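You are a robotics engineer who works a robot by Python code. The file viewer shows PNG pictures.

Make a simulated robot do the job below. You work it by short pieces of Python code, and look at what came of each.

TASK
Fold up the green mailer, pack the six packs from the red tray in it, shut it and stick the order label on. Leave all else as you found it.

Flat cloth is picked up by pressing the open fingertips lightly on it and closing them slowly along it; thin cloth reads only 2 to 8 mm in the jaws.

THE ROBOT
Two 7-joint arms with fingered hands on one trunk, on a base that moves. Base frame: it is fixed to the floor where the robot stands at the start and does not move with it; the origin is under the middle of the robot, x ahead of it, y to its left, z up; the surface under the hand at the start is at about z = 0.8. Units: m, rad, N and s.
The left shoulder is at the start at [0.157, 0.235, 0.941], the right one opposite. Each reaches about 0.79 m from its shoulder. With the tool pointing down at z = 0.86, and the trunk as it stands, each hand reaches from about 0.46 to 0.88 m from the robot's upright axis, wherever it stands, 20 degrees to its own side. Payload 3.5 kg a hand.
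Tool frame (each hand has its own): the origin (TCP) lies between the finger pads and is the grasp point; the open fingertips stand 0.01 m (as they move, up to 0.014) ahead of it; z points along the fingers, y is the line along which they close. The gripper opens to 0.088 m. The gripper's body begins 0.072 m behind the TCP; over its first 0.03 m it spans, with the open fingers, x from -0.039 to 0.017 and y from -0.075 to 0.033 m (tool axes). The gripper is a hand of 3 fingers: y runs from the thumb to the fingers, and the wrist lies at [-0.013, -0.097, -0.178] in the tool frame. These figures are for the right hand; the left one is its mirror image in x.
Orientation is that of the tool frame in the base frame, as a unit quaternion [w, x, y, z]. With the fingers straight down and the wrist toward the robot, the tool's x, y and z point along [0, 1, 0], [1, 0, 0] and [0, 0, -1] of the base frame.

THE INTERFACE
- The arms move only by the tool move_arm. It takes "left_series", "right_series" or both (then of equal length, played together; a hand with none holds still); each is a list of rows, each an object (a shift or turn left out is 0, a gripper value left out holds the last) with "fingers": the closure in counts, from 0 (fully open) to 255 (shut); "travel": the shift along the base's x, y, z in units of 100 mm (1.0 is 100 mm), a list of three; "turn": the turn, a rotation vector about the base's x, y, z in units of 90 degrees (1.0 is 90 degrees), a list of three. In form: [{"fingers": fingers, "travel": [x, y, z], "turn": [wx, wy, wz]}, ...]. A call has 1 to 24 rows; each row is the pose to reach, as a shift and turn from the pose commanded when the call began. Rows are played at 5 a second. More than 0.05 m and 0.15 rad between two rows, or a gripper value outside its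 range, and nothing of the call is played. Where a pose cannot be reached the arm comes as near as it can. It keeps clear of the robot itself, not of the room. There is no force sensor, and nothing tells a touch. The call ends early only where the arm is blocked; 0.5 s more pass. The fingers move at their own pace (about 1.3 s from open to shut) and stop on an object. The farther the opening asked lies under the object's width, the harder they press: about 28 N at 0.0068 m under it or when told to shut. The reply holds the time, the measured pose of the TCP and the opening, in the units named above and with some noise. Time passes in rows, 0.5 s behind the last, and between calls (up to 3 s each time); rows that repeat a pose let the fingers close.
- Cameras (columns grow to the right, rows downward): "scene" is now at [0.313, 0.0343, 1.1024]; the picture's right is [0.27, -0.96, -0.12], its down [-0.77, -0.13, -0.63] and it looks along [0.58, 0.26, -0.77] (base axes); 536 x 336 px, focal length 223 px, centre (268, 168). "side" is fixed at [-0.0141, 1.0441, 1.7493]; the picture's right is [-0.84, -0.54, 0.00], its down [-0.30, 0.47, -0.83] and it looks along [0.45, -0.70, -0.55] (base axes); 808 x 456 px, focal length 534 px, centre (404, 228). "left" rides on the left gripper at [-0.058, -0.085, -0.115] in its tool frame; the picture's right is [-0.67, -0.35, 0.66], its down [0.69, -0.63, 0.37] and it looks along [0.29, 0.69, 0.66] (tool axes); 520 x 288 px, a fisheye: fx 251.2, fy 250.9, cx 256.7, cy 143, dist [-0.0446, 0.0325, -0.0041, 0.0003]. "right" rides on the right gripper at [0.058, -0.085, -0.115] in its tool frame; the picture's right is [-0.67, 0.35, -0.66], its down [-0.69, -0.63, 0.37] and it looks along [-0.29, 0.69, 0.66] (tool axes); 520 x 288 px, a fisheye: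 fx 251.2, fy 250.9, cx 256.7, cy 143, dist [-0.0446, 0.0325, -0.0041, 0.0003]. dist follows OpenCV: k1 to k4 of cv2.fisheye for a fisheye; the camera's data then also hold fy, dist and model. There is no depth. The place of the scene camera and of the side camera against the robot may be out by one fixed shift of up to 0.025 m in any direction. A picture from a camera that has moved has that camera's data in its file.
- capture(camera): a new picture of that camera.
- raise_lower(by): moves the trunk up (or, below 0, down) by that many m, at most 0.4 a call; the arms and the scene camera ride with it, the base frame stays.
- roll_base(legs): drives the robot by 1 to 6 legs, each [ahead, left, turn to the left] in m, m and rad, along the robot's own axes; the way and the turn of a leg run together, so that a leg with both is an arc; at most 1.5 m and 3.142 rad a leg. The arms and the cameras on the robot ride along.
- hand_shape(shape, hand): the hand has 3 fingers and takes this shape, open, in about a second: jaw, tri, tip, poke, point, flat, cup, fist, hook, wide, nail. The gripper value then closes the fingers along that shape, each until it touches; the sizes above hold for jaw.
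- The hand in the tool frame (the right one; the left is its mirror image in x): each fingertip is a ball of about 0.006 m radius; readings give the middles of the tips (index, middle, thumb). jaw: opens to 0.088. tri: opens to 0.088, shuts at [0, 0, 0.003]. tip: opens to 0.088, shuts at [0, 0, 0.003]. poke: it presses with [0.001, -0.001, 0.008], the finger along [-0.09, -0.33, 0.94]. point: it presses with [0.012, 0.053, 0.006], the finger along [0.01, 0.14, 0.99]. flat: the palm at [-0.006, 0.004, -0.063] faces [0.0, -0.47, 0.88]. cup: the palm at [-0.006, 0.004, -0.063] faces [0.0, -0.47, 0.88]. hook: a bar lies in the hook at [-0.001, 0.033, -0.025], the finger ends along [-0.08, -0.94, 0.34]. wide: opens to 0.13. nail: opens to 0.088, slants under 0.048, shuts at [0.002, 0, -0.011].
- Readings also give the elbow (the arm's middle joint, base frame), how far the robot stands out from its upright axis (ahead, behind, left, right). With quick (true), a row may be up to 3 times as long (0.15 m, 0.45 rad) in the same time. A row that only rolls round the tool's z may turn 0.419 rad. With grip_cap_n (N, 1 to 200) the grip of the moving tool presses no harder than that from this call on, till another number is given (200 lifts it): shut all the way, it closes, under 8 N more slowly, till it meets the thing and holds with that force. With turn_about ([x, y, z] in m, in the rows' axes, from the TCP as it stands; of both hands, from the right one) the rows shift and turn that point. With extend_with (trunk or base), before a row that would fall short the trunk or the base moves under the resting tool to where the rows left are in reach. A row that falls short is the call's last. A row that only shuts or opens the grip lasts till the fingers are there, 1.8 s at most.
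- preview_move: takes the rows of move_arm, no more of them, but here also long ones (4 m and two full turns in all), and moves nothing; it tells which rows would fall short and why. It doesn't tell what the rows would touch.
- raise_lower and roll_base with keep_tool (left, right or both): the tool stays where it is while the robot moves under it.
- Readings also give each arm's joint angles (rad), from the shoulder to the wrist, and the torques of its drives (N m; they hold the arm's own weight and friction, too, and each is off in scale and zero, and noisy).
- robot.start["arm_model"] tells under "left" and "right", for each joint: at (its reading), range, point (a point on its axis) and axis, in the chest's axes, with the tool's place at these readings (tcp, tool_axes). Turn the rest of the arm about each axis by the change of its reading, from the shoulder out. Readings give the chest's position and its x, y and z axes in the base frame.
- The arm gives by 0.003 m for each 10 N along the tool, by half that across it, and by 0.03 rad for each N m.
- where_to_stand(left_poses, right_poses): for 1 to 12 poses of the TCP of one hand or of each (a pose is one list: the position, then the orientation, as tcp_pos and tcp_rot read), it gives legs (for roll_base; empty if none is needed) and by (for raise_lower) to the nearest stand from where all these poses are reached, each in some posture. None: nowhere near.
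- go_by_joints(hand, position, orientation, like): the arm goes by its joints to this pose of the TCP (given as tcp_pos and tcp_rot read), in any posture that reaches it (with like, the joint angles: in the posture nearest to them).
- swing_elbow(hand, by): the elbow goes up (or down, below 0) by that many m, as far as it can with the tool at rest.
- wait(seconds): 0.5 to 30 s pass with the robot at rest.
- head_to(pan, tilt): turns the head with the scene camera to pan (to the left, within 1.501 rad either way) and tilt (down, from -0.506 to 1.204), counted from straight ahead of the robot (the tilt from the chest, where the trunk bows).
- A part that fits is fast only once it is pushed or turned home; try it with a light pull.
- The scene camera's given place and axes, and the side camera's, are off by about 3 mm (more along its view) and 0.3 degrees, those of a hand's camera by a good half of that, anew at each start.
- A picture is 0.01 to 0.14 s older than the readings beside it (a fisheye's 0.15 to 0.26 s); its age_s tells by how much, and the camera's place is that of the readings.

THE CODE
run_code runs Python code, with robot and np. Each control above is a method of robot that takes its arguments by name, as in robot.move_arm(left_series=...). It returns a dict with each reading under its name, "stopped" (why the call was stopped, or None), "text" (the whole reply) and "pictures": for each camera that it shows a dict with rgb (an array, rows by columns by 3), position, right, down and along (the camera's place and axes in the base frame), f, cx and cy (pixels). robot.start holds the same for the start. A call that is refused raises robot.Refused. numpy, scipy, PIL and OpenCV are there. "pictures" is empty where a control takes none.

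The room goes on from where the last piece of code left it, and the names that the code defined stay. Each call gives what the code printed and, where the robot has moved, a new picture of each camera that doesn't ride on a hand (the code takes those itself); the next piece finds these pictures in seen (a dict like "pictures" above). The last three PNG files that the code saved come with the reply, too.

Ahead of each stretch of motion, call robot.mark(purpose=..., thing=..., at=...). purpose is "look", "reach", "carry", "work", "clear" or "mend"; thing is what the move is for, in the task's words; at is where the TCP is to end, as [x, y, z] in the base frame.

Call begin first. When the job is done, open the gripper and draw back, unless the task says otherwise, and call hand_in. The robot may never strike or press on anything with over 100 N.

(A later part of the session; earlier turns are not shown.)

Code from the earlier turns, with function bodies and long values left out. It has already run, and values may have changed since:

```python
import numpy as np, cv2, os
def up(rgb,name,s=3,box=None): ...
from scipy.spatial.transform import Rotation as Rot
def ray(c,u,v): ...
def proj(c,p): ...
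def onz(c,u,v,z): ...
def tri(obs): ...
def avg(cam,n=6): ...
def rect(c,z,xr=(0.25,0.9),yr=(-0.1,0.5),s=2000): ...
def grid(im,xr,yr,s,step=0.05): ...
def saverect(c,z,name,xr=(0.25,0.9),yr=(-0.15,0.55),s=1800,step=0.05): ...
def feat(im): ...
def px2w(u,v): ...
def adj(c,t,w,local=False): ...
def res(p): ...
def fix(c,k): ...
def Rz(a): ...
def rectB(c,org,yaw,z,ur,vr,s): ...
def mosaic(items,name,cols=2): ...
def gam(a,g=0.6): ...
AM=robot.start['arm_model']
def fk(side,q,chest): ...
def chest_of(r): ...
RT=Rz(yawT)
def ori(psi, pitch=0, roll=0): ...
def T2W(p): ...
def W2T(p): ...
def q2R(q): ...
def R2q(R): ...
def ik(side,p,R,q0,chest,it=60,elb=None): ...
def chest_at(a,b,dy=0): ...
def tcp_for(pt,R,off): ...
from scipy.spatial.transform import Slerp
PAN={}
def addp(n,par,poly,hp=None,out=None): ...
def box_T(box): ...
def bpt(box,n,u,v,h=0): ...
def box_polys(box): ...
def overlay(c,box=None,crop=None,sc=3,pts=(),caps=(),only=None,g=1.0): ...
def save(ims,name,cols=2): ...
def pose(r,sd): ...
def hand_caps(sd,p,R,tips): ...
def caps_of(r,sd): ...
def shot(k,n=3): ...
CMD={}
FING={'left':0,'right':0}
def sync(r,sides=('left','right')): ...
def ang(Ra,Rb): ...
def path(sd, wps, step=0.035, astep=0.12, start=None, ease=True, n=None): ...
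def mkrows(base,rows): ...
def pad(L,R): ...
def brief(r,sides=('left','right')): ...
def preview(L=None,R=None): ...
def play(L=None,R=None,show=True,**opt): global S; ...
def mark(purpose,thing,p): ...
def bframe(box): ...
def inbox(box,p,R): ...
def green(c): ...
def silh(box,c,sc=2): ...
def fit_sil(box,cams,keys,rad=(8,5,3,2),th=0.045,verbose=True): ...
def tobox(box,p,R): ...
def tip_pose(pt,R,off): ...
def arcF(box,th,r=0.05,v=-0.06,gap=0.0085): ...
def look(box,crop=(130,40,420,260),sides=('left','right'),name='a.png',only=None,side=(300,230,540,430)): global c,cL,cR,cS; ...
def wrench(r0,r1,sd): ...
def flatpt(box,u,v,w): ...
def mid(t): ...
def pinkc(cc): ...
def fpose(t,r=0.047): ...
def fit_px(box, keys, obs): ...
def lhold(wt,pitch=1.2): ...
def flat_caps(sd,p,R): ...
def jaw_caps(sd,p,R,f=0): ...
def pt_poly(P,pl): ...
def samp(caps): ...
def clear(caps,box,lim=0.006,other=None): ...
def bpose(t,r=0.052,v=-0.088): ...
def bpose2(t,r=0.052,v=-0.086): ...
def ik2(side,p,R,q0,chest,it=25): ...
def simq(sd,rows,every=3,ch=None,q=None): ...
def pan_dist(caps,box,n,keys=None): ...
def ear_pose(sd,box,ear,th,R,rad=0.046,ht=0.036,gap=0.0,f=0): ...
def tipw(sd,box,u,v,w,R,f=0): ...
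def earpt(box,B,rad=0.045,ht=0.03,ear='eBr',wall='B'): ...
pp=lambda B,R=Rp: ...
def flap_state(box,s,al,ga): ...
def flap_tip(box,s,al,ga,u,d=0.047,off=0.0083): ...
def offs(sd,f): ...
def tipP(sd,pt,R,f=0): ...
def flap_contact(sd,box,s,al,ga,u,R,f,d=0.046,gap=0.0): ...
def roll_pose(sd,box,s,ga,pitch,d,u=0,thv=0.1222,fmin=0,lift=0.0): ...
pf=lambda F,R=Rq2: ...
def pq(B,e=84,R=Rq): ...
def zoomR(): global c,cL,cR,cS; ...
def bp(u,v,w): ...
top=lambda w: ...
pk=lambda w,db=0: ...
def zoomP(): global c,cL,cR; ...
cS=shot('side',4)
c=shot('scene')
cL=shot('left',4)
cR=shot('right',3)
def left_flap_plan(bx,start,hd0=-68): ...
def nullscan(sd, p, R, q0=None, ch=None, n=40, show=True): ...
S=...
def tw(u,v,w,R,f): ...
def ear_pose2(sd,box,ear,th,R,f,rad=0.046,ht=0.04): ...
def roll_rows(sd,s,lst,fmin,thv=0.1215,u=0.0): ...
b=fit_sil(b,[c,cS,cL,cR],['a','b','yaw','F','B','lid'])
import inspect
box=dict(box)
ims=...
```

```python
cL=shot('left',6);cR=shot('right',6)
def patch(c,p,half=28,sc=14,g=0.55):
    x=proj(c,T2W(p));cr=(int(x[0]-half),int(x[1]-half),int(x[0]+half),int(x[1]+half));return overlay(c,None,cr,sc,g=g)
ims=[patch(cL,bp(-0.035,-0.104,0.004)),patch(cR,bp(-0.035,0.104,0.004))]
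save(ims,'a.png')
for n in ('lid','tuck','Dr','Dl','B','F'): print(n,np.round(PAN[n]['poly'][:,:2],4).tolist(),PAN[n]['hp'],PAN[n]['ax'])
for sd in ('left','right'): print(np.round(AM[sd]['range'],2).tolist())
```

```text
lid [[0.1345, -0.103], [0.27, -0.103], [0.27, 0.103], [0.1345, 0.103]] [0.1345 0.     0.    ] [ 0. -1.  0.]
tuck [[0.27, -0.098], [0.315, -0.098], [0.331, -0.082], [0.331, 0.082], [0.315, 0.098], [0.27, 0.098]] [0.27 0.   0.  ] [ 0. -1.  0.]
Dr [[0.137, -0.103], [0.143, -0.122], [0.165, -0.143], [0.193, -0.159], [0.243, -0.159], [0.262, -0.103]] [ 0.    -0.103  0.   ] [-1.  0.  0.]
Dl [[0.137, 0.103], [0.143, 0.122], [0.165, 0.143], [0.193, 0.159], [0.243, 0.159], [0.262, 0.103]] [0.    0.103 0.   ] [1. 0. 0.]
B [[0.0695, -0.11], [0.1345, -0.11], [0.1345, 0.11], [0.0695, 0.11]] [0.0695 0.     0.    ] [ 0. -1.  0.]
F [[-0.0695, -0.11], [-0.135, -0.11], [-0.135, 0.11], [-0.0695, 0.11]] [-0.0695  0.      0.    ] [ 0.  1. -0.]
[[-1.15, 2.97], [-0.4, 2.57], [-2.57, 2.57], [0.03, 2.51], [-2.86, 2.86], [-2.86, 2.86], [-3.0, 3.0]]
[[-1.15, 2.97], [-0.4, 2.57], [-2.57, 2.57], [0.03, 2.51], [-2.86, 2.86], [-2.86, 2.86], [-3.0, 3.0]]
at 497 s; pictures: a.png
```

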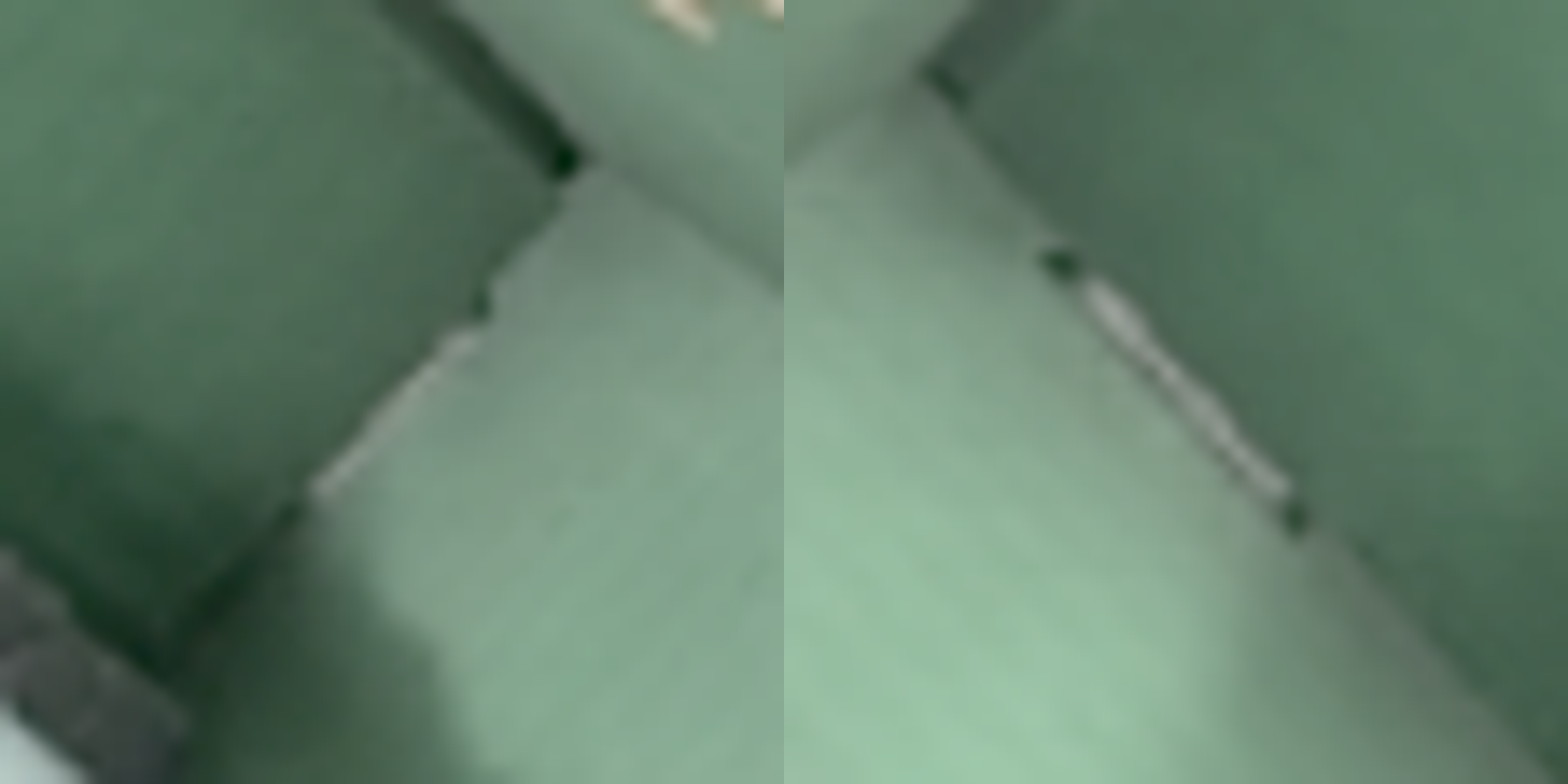

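```python
old=dict(box);new=dict(box,a=0.087,b=-0.08,yaw=0.0)
o0,R0b=bframe(old);o1,R1b=bframe(new)
pl,Rl=CMD['left'];pl1=o1+R1b@R0b.T@(pl-o0);pl1[2]=pl[2];Rl1=R1b@R0b.T@Rl
pr,Rr=CMD['right']
box=new
Rr1=ori(55,0,0);pr1=bp(-0.006,-0.04,0.019)
up=pr.copy();up[2]=0.019;up[:2]+=0.001
Rr_rows=path('right',[(up,Rr,None,0.009)],ease=False)
L=[(pl,Rl,255)]*len(Rr_rows)
R2=path('right',[(pr1,Rr1,0,0.012)],start=Rr_rows[-1]);L2=path('left',[(pl1,Rl1,255)],n=len(R2))
print(len(R2),len(L2))
simq('right',R2,3);simq('left',L2,4)
print(clear(jaw_caps('right',bp(-0.006,-0.04,0.012),Rr1,0),box,0.01,jaw_caps('left',pl1,Rl1,230)))
print(preview(L+L2,Rr_rows+R2))
```

```text
7 7
0 [ 0.042 -0.161  0.019] 0.0 [ 1.75  1.21 -1.05  1.99  2.24 -1.25 -0.  ] [[-0.085, -0.511, 0.164], [0.047, -0.259, 0.197]]
3 [ 0.064 -0.138  0.019] 0.0 [ 1.83  1.17 -1.14  2.    1.97 -1.16  0.4 ] [[-0.074, -0.496, 0.175], [0.04, -0.233, 0.197]]
6 [ 0.081 -0.12   0.019] 0.0 [ 1.91  1.11 -1.22  2.    1.78 -1.17  0.76] [[-0.061, -0.477, 0.185], [0.036, -0.207, 0.197]]
0 [ 0.049 -0.007  0.032] 0.0 [ 1.61  1.09 -0.81  1.91  2.28 -1.46 -0.  ] [[-0.072, 0.336, 0.125], [0.063, 0.095, 0.206]]
4 [0.084 0.022 0.032] 0.0 [ 1.59  1.1  -0.8   1.77  2.35 -1.53 -0.12] [[-0.075, 0.341, 0.124], [0.096, 0.125, 0.206]]
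6 [0.095 0.032 0.032] 0.0 [ 1.59  1.11 -0.79  1.72  2.37 -1.55 -0.15] [[-0.076, 0.341, 0.125], [0.107, 0.135, 0.206]]
i2-floor:2 i2-table:4 m2-floor:1 m2-table:3 th2-floor:3 th2-table:4
PREVIEW 9 every row is in reach
left fingertips at the last pose, as now bent (base frame): [[0.444, 0.203, 0.83], [0.46, 0.205, 0.83], [0.448, 0.22, 0.83]]
right fingertips at the last pose, as now bent (base frame): [[0.472, 0.106, 0.817], [0.485, 0.099, 0.816], [0.43, 0.02, 0.818]]
{'stopped': None, 'text': 'every row is in reach\nleft fingertips at the last pose, as now bent (base frame): [[0.444, 0.203, 0.83], [0.46, 0.205, 0.83], [0.448, 0.22, 0.83]]\nright fingertips at the last pose, as now bent (base frame): [[0.472, 0.106, 0.817], [0.485, 0.099, 0.816], [0.43, 0.02, 0.818]]', 'every row is in reach': '', 'left fingertips at the last pose, as now bent (base frame)': [[0.444, 0.203, 0.83], [0.46, 0.205, 0.83], [0.448, 0.22, 0.83]], 'right fingertips at the last pose, as now bent (base frame)': [[0.472, 0.106, 0.817], [0.485, 0.099, 0.816], [0.43, 0.02, 0.818]], 'pictures': {}}
at 499 s; pictures: scene, side
```

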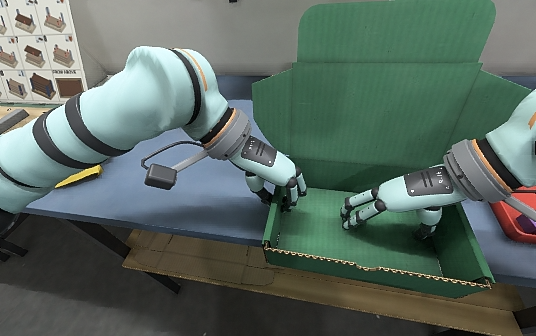

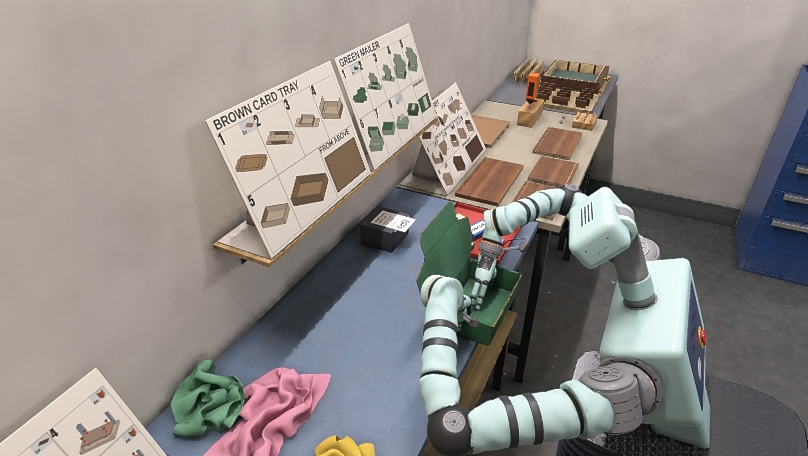

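```python
mark('carry','green mailer',pl1)
S0=play(L+L2,Rr_rows+R2)
mark('work','left inner wall of the mailer, pressed down',pl1-[0,0,0.012])
Lp=path('left',[(pl1-[0,0,0.013],Rl1,255,0.004)],ease=False);Rp=path('right',[(pr1-[0,0,0.016],Rr1,0)],n=len(Lp),ease=False)
S1=play(Lp,Rp)
print(wrench(S0,S1,'left'),wrench(S0,S1,'right'))
look(box,crop=(170,60,450,290),side=(380,190,600,390))
```

```text
t 501.9 stopped None
left p [0.096  0.0324 0.0323] err [0.7 0.4 0.3] rot [-0.1  0.  -0.2] w 0.0075 jaw elb [-0.074  0.343  0.125]
   tips [[0.0909, 0.0246, 0.0308], [0.1047, 0.022, 0.0303], [0.0964, 0.0399, 0.03]] loc [[-0.0051, 0.0077, 0.0018], [0.0087, 0.0103, 0.0024], [0.0005, -0.0076, 0.002]]
   q [1.599, 1.115, -0.787, 1.749, 2.374, -1.546, -0.138] tq [11.27, 4.83, 3.68, -0.04, -0.46, -0.2, 0.03]
right p [ 0.0816 -0.1205  0.0192] err [ 0.6 -0.5  0.2] rot [ 0.   0.  -0.1] w 0.0815 jaw elb [-0.063 -0.478  0.184]
   tips [[0.1063, -0.0764, 0.0173], [0.118, -0.085, 0.016], [0.0525, -0.1615, 0.0188]] loc [[0.0051, 0.0503, 0.0019], [-0.0094, 0.0499, 0.0032], [0.0002, -0.0503, 0.0004]]
   q [1.902, 1.114, -1.199, 2.021, 1.775, -1.194, 0.785] tq [12.17, 3.23, 5.26, -0.93, -0.07, 0.13, 0.03]
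EXTRA ["left joints allow a turn about the tool's z of: [0.698, -3.142]", "right joints allow a turn about the tool's z of: [2.269, -1.571]"]
t 503.2 stopped None
left p [0.0957 0.0312 0.0307] err [ 0.5 -0.8 11.7] rot [-0.1 -0.3  0. ] w 0.0084 jaw elb [-0.077  0.345  0.124]
   tips [[0.0911, 0.0233, 0.0294], [0.1048, 0.0205, 0.0299], [0.098, 0.0389, 0.0295]] loc [[-0.0047, 0.0078, 0.0016], [0.009, 0.0107, 0.0012], [0.0023, -0.0077, 0.0009]]
   q [1.583, 1.108, -0.785, 1.742, 2.358, -1.536, -0.152] tq [1.93, 1.28, -3.64, 0.66, -0.99, -1.58, -0.13]
right p [ 0.0805 -0.12    0.0104] err [-0.5  0.   7.4] rot [ 0.8 -0.9 -0.1] w 0.081 jaw elb [-0.062 -0.481  0.177]
   tips [[0.1053, -0.0758, 0.0095], [0.1174, -0.0849, 0.0094], [0.0515, -0.162, 0.0083]] loc [[0.0051, 0.0503, 0.0019], [-0.01, 0.0499, 0.002], [-0.0004, -0.0511, 0.0011]]
   q [1.864, 1.11, -1.199, 2.026, 1.717, -1.159, 0.78] tq [4.89, 1.34, -0.34, -0.05, 0.61, -0.68, -0.02]
EXTRA ["left joints allow a turn about the tool's z of: [0.698, -3.142]", "right joints allow a turn about the tool's z of: [2.269, -1.571]"]
[ 1.1  4.2 21.8] [ 0.2 -1.2 16.2]
at 507 s; pictures: scene, side, a.png
```

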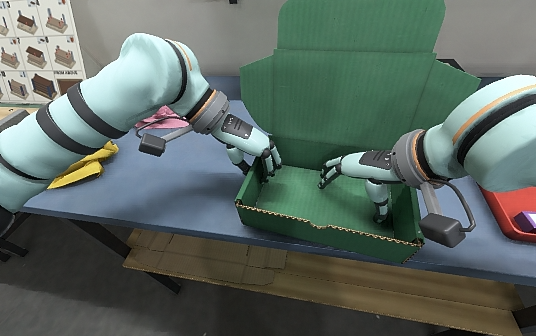

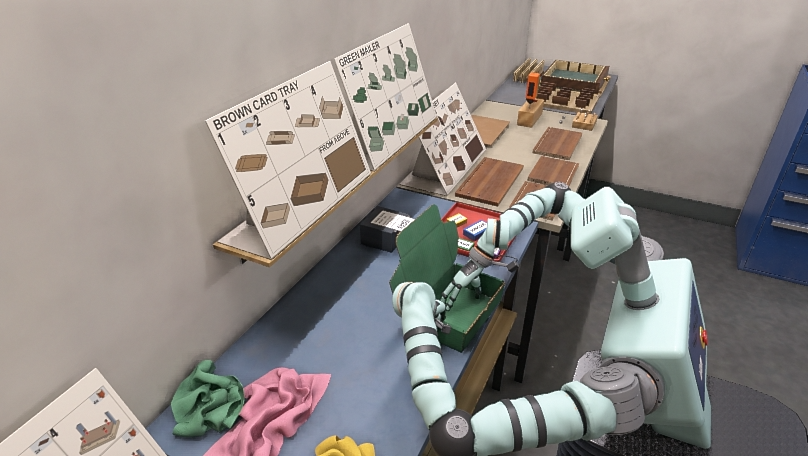

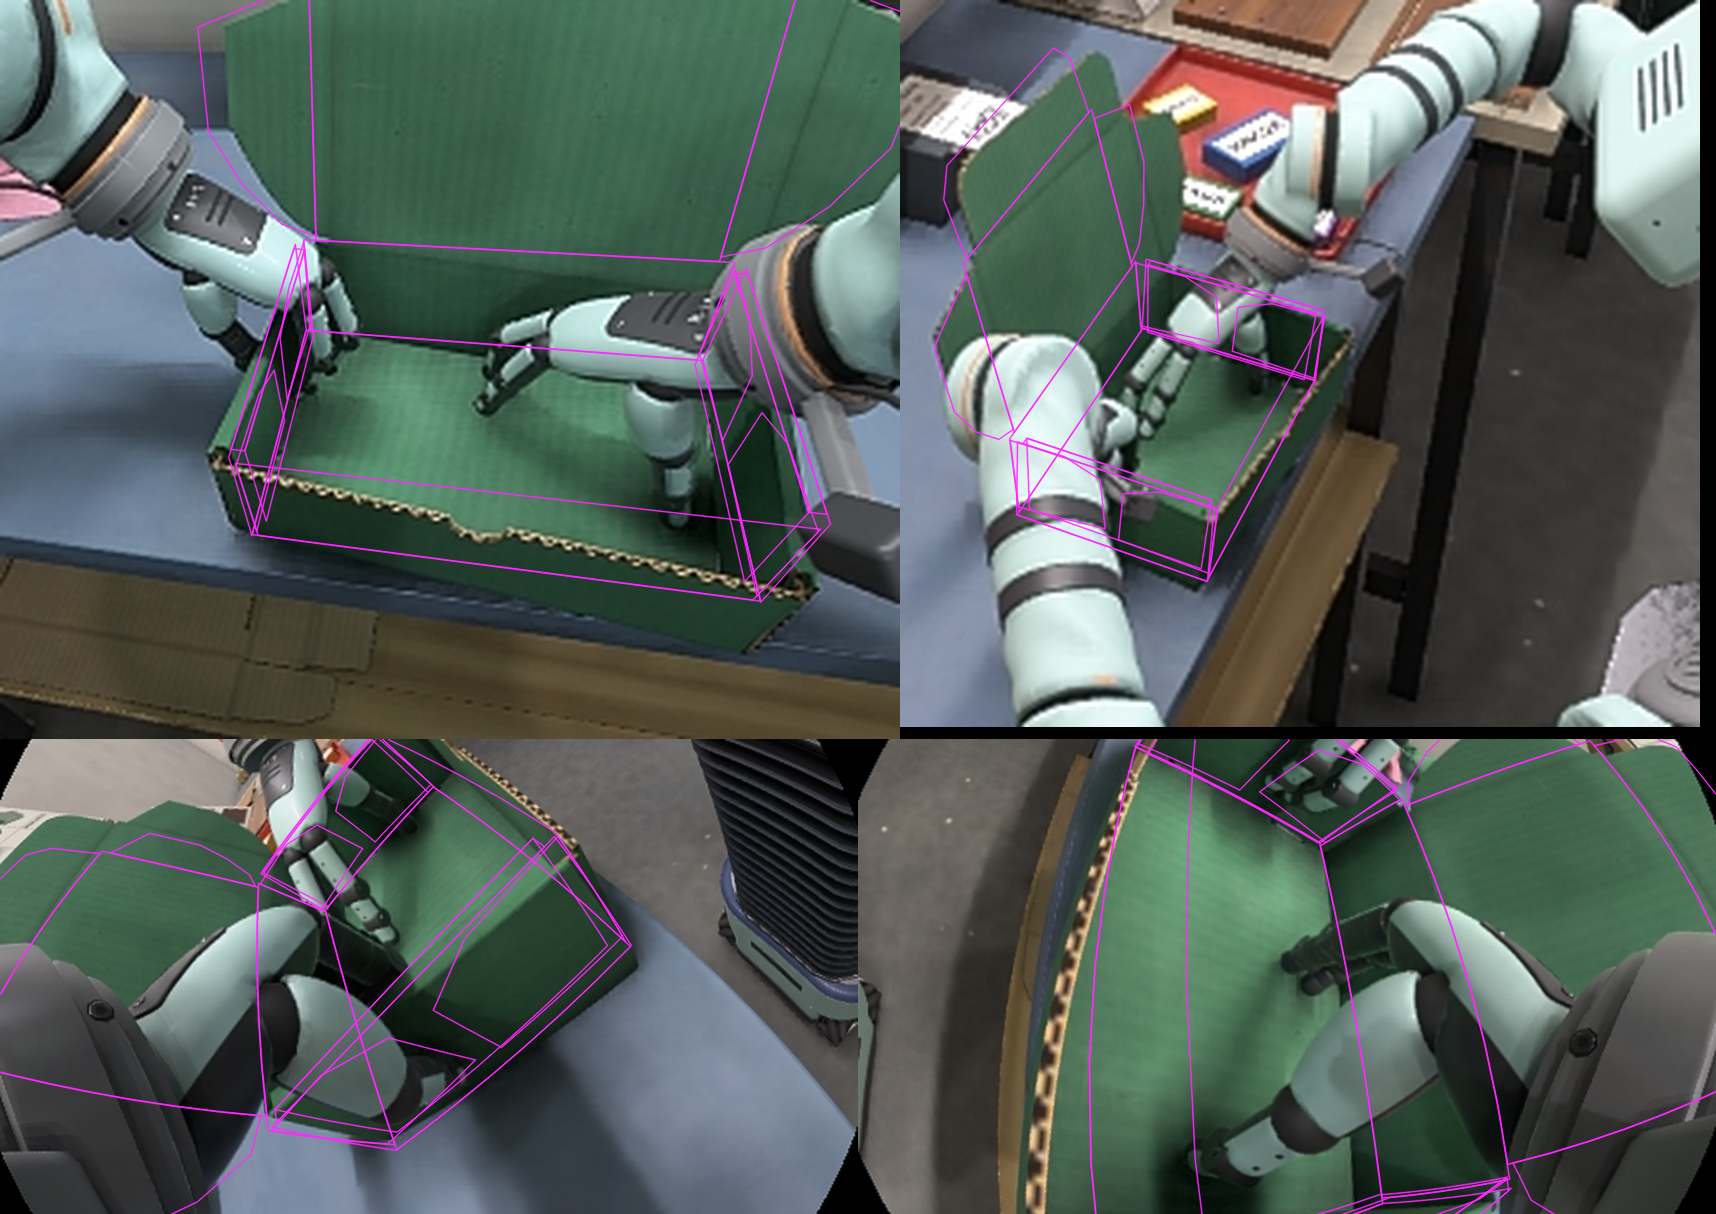

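```python
b=fit_sil(dict(box,a=0.077,b=-0.08,yaw=-6),[c,cS,cL,cR],['a','b','yaw','F','B','lid','tuck','Dl','Dr'],rad=(6,4,3,2))
box=b
ims=[overlay(c,box,(210,0,490,280),3),overlay(cS,box,(370,190,530,360),5),overlay(cR,None,(150,0,350,110),5,g=0.6),overlay(cL,None,(160,0,400,160),4,g=0.6)]
save(ims,'a.png')
```

```text
{'a': 0.0752, 'b': -0.078, 'yaw': -6.6935, 'F': 88.3425, 'B': 83.2263, 'lid': -9.6548, 'tuck': -2.2207, 'Dl': 1.1477, 'Dr': 1.4325} 539 med 0.33
at 507 s; pictures: a.png
```

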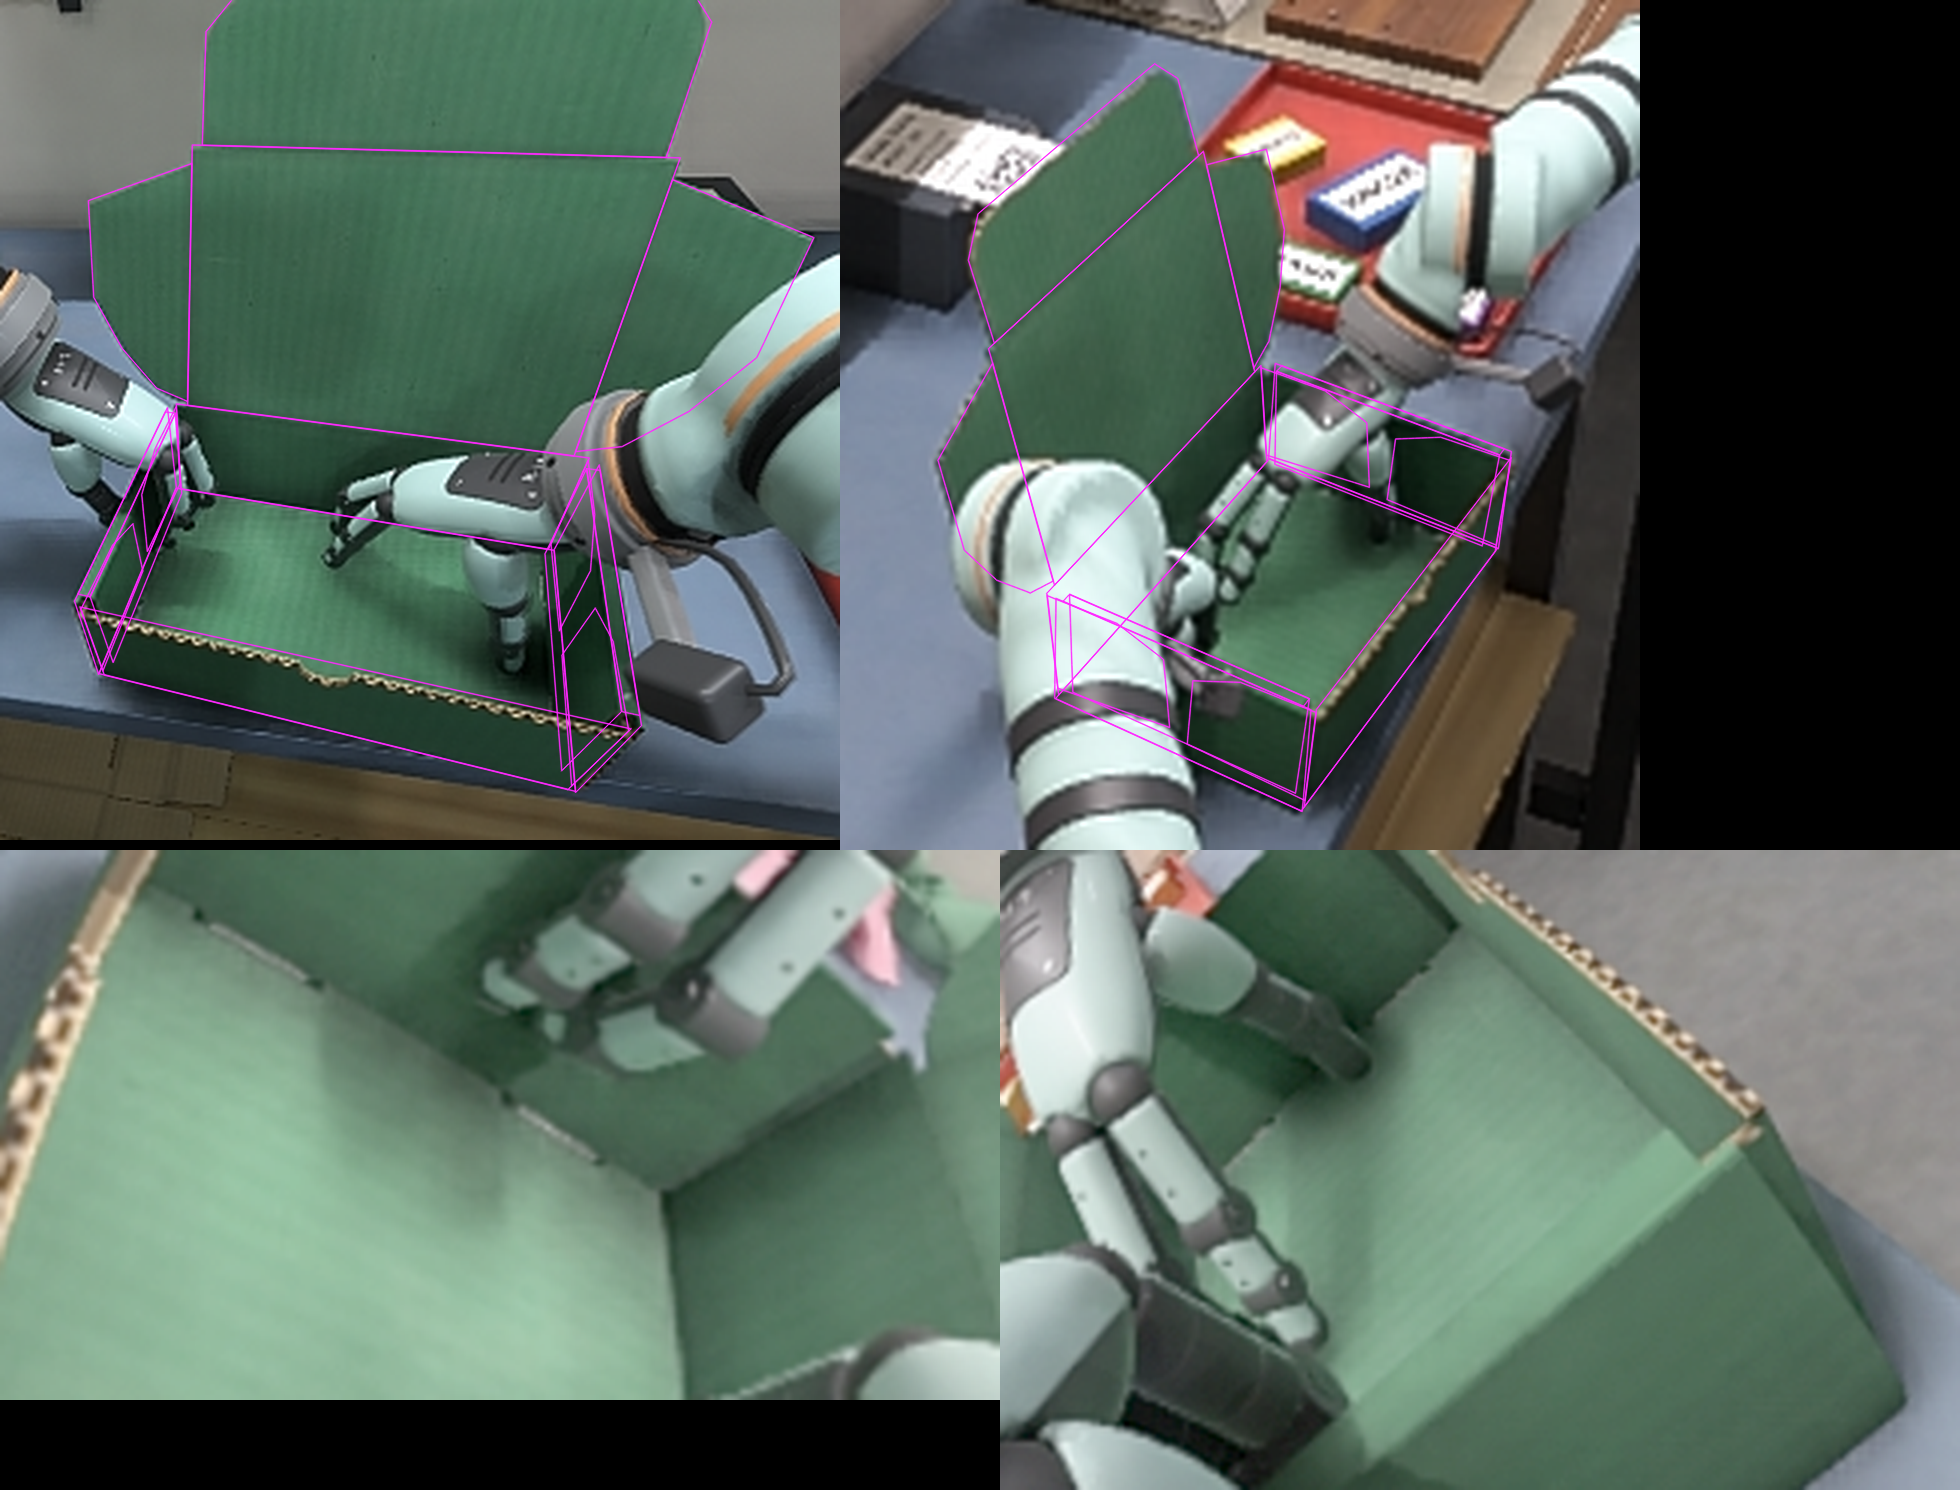

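```python
mark('clear','left wall of the mailer',pl1)
p_=pl1+[0,-0.001,0]
S=play([(pl1-[0,0,0.006],Rl1,255),(p_,Rl1,255),(p_,Rl1,215),(p_,Rl1,190),(p_,Rl1,170)],None)
c=shot('scene');cL=shot('left',2);cR=shot('right',2)
ims=[overlay(c,None,(215,120,315,250),6,g=0.7),overlay(cR,None,(150,0,350,110),5,g=0.6),overlay(cL,None,(200,20,400,220),3.5,g=0.6)]
save(ims,'a.png')
```

```text
t 510.0 stopped None
left p [0.0941 0.0312 0.0333] err [-1.1  0.2  1.3] rot [ 0.3 -0.  -0.1] w 0.0289 jaw elb [-0.076  0.344  0.126]
   tips [[0.0888, 0.011, 0.0307], [0.1039, 0.0115, 0.0302], [0.0939, 0.0522, 0.0306]] loc [[-0.0054, 0.0201, 0.0032], [0.0097, 0.0196, 0.0037], [-0.0001, -0.0211, 0.0021]]
   q [1.599, 1.112, -0.789, 1.744, 2.37, -1.548, -0.136] tq [12.56, 4.31, 5.56, 0.17, 0.2, 0.37, 0.03]
EXTRA ["left joints allow a turn about the tool's z of: [0.698, -3.142]"]
at 513 s; pictures: scene, side, a.png
```

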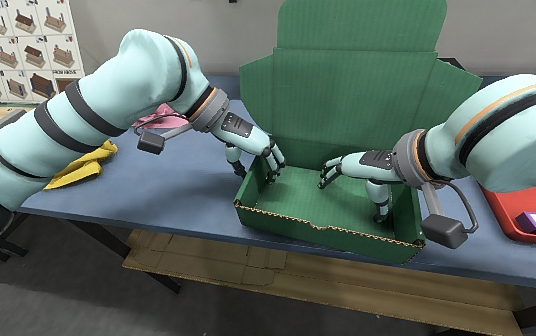

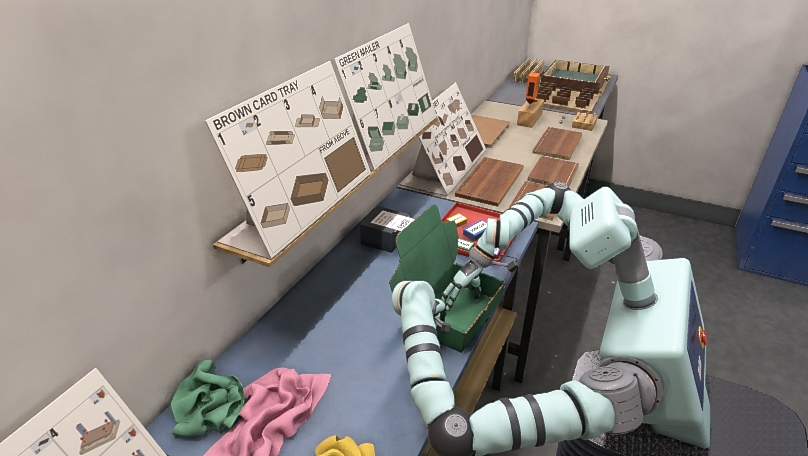

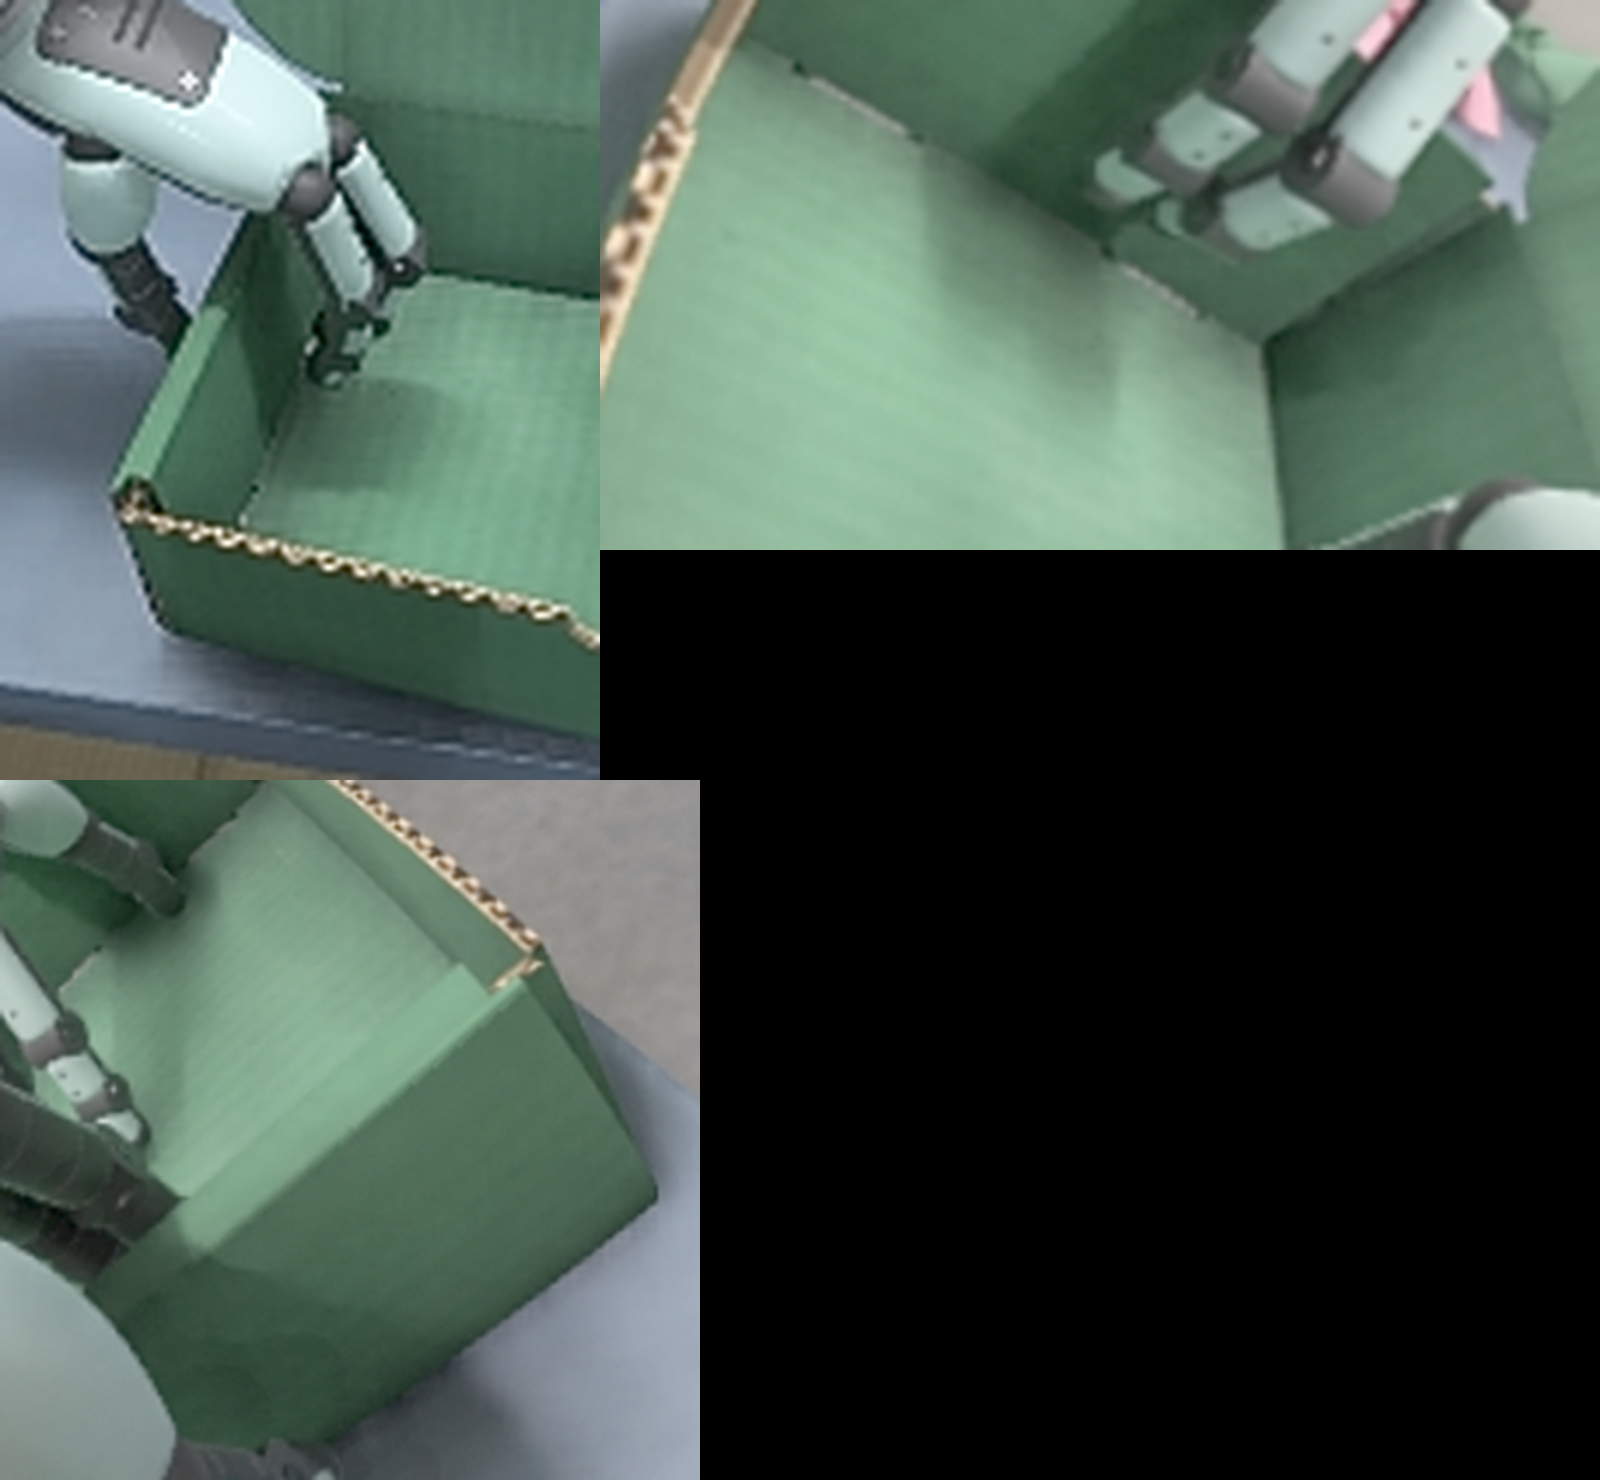

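```python
def lidF(box,ell=None):
    bb=dict(box)
    if ell is not None: bb['lid']=ell
    T=box_T(bb)['lid'];o=T[:3,:3]@np.array([0.1345,0,0])+T[:3,3]
    return o,T[:3,0],T[:3,1],T[:3,2]   # origin, s, v, n
def lidp(box,s,v,n,ell=None):
    o,es,ev,en=lidF(box,ell);return o+s*es+v*ev+n*en
def sideR(box,sd,gam_=20,ell=None,psi=0):
    o,es,ev,en=lidF(box,ell);sg=1 if sd=='left' else -1
    y=-en;z=-sg*ev*np.cos(np.radians(gam_))-es*np.sin(np.radians(gam_))
    R=np.c_[np.cross(y,z),y,z]
    return Rot.from_rotvec(es*np.radians(psi*sg)).as_matrix()@R
def thumbP(pt,R,f): return pt-R@np.array([0,-(0.05-0.043*f/255),0.001+0.002*f/255])
def dust_pt(box,sd,th,ell,s=0.058,r=0.042,rho=0.008):
    sg=1 if sd=='left' else -1;t=np.radians(th)
    return lidp(box,s,sg*(0.103+r*np.cos(t)+rho*np.sin(t)),r*np.sin(t)-rho*np.cos(t),ell)
def dust_plan(box,sd,gam_=22):
    l0=box['lid'];R=sideR(box,sd,gam_,-8);sg=1 if sd=='left' else -1
    pre=[(thumbP(lidp(box,0.07,sg*0.185,-0.012),R,0),R,0),(thumbP(lidp(box,0.058,sg*0.147,-0.022),R,0),R,0,0.02)]
    st=[(0,l0,0),(15,l0+14,0),(40,l0+17,0),(65,l0+14,0),(90,l0+7,30)]
    a=[(thumbP(dust_pt(box,sd,th,l),R,f),R,f,0.012) for th,l,f in st]
    st2=[(110,-10,100),(135,-15,165),(160,-18,205)]
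    b_=[(thumbP(dust_pt(box,sd,th,l),R,f),R,f,0.010) for th,l,f in st2]
    return pre,a,b_,st,st2
pre,a_,b_,st,st2=dust_plan(box,'left')
Rs=pre[0][1];pc,Rc=CMD['left']
def mid(Ra,Rb,t): return Slerp([0,1],Rot.from_matrix([Ra,Rb]))(t).as_matrix()
print(np.degrees(ang(Rc,Rs)))
w1=pc+[0,0,0.05]
w2=bp(0.035,0.165,0.115)
w3=bp(0.10,0.20,0.115)
rows=path('left',[(w1,Rc,150),(w2,mid(Rc,Rs,0.35),60),(w3,mid(Rc,Rs,0.78),0)]+pre)
print(len(rows));q=simq('left',rows,3)
rc=jaw_caps('right',*pose(S1,'right'),0)
for i,r_ in enumerate(rows):
    s_=clear(jaw_caps('left',*r_),box,0.008,rc)
    if s_: print(i,s_)
for (p,R,f,_),(th,l,_f) in zip(a_+b_,st+st2):
    q,e=ik2('left',T2W(p),RT@R,q,chest_of(S));print(th,np.round(p,3),np.round(q,2),round(e,4),clear(jaw_caps('left',p,R,f),dict(box,lid=l,Dl=th),0.006,rc))
```

```text
110.01273690635101
21
0 [0.095 0.031 0.048] 0.0 [ 1.63  1.11 -0.79  1.72  2.4  -1.57 -0.13] [[-0.073, 0.339, 0.134], [0.107, 0.134, 0.222]]
3 [0.101 0.041 0.1  ] 0.0 [ 1.71  1.16 -0.79  1.62  2.55 -1.6   0.02] [[-0.077, 0.343, 0.159], [0.118, 0.159, 0.264]]
6 [0.123 0.076 0.114] 0.0 [ 1.68  1.22 -0.8   1.49  2.67 -1.57  0.15] [[-0.09, 0.359, 0.161], [0.14, 0.218, 0.259]]
9 [0.148 0.094 0.115] 0.0 [ 1.64  1.25 -0.82  1.4   2.72 -1.47  0.3 ] [[-0.098, 0.367, 0.156], [0.154, 0.255, 0.238]]
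12 [0.178 0.107 0.115] 0.0 [ 1.62  1.26 -0.86  1.32  2.73 -1.35  0.48] [[-0.1, 0.37, 0.152], [0.165, 0.281, 0.218]]
15 [0.221 0.105 0.116] 0.0 [ 1.66  1.22 -0.93  1.21  2.7  -1.21  0.69] [[-0.09, 0.359, 0.151], [0.183, 0.285, 0.202]]
18 [0.254 0.077 0.114] 0.0 [ 1.71  1.16 -1.02  1.19  2.62 -1.03  0.91] [[-0.076, 0.343, 0.153], [0.194, 0.255, 0.192]]
20 [0.254 0.05  0.103] 0.0001 [ 1.72  1.13 -1.05  1.23  2.56 -0.95  0.93] [[-0.07, 0.335, 0.149], [0.195, 0.228, 0.181]]
8 m1-Dl:-3 m2-Dl:-3
9 i1-Dl:2 i2-Dl:1 m1-Dl:5 m2-Dl:-6
10 i1-Dl:8 i2-Dl:-7 m2-Dl:5
11 i2-Dl:8
0 [0.241 0.05  0.107] [ 1.71  1.17 -1.05  1.31  2.54 -0.92  0.96] 0.0 th2-Dl:-1
15 [0.216 0.053 0.112] [ 1.69  1.26 -1.05  1.45  2.52 -0.86  1.  ] 0.0 th2-Dl:-1
40 [0.195 0.05  0.111] [ 1.68  1.32 -1.06  1.57  2.49 -0.8   1.03] 0.0 th2-Dl:-1
65 [0.183 0.039 0.113] [ 1.69  1.34 -1.08  1.64  2.44 -0.75  1.08] 0.0 th2-Dl:-1
90 [0.176 0.023 0.119] [ 1.73  1.34 -1.11  1.68  2.39 -0.71  1.15] 0.0 th2-Dl:-1
110 [0.172 0.009 0.126] [ 1.78  1.33 -1.14  1.71  2.34 -0.69  1.21] 0.0 th2-Dl:-0
135 [ 0.172 -0.008  0.128] [ 1.81  1.3  -1.17  1.71  2.28 -0.66  1.26] 0.0 i2-lid:-1 m2-lid:1 th2-Dl:-0
160 [ 0.179 -0.021  0.125] [ 1.83  1.25 -1.19  1.68  2.26 -0.65  1.28] 0.0 i1-lid:6 i2-lid:-1 m2-lid:1 th2-Dl:-1
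at 513 s; pictures: none, as the robot has not moved
```

```python
w1=pc+[-0.003,0,0.048]
w2=bp(0.02,0.175,0.11)
w3=bp(0.075,0.215,0.115)
rows=path('left',[(w1,Rc,170),(w2,mid(Rc,Rs,0.3),110),(w3,mid(Rc,Rs,0.7),20)]+pre)
print(len(rows))
for i,r_ in enumerate(rows):
    s_=clear(jaw_caps('left',*r_),box,0.009,rc)
    if s_: print(i,s_)
print(preview(rows,None)['text'][:200])
```

```text
21
0 m2-Il:8
PREVIEW 21 every row is in reach
left fingertips at the last pose, as now bent (base frame): [[0.625, 0.244, 0.901], [0.622, 0.25, 0.889], [0.584, 0.247, 0.907]]
every row is in reach
left fingertips at the last pose, as now bent (base frame): [[0.625, 0.244, 0.901], [0.622, 0.25, 0.889], [0.584, 0.247, 0.907]]
at 515 s; pictures: scene, side
```

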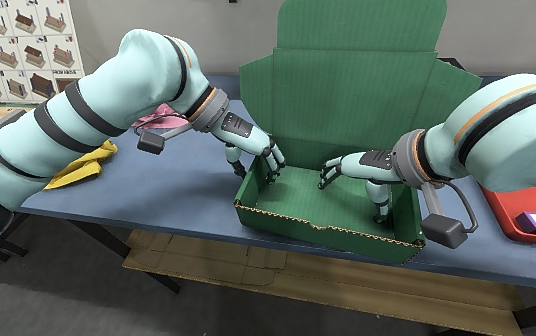

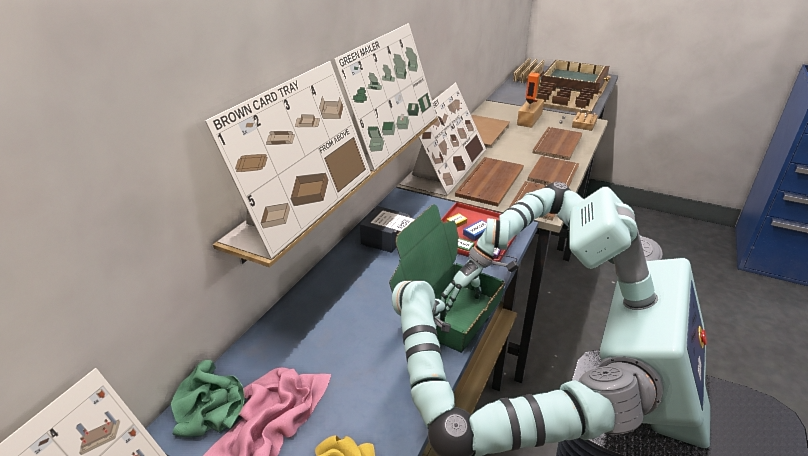

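```python
mark('reach','left dust flap of the lid',pre[-1][0])
S=play(rows,None,show=False)
mark('work','left dust flap of the lid',a_[2][0])
S=play(path('left',a_[:3]),None)
look(box,crop=(170,0,490,280),side=(370,180,570,380))
b=fit_sil(dict(box,lid=5,Dl=40),[c,cS,cL,cR],['a','b','yaw','B','lid','tuck','Dl','Dr'],rad=(8,5,3,2))
ims=[overlay(c,b,(170,0,490,280),2.7),overlay(cS,b,(370,180,570,380),4),overlay(cL,b,None,1.65),overlay(cR,b,None,1.65)]
save(ims,'a.png')
```

```text
t 522.4 stopped None
left p [0.1951 0.0516 0.1115] err [0.  1.5 0.2] rot [-0.  -0.  -0.1] w 0.0821 jaw elb [-0.106  0.376  0.133]
   tips [[0.2426, 0.0425, 0.1032], [0.2389, 0.0462, 0.0885], [0.1474, 0.0558, 0.1229]] loc [[-0.0052, 0.0488, 0.0016], [0.0101, 0.0485, 0.0043], [0.0005, -0.0492, 0.0018]]
   q [1.532, 1.267, -0.817, 1.581, 2.339, -0.911, 1.171] tq [13.33, 5.32, 6.25, 1.68, 0.59, 0.4, 0.11]
EXTRA ["left joints allow a turn about the tool's z of: [1.92, -1.396]"]
{'a': 0.0753, 'b': -0.0777, 'yaw': -6.9033, 'B': 89.9791, 'lid': 7.0632, 'tuck': -8.3698, 'Dl': 25.4939, 'Dr': -0.7833} 545 med 0.31
at 527 s; pictures: scene, side, a.png
```

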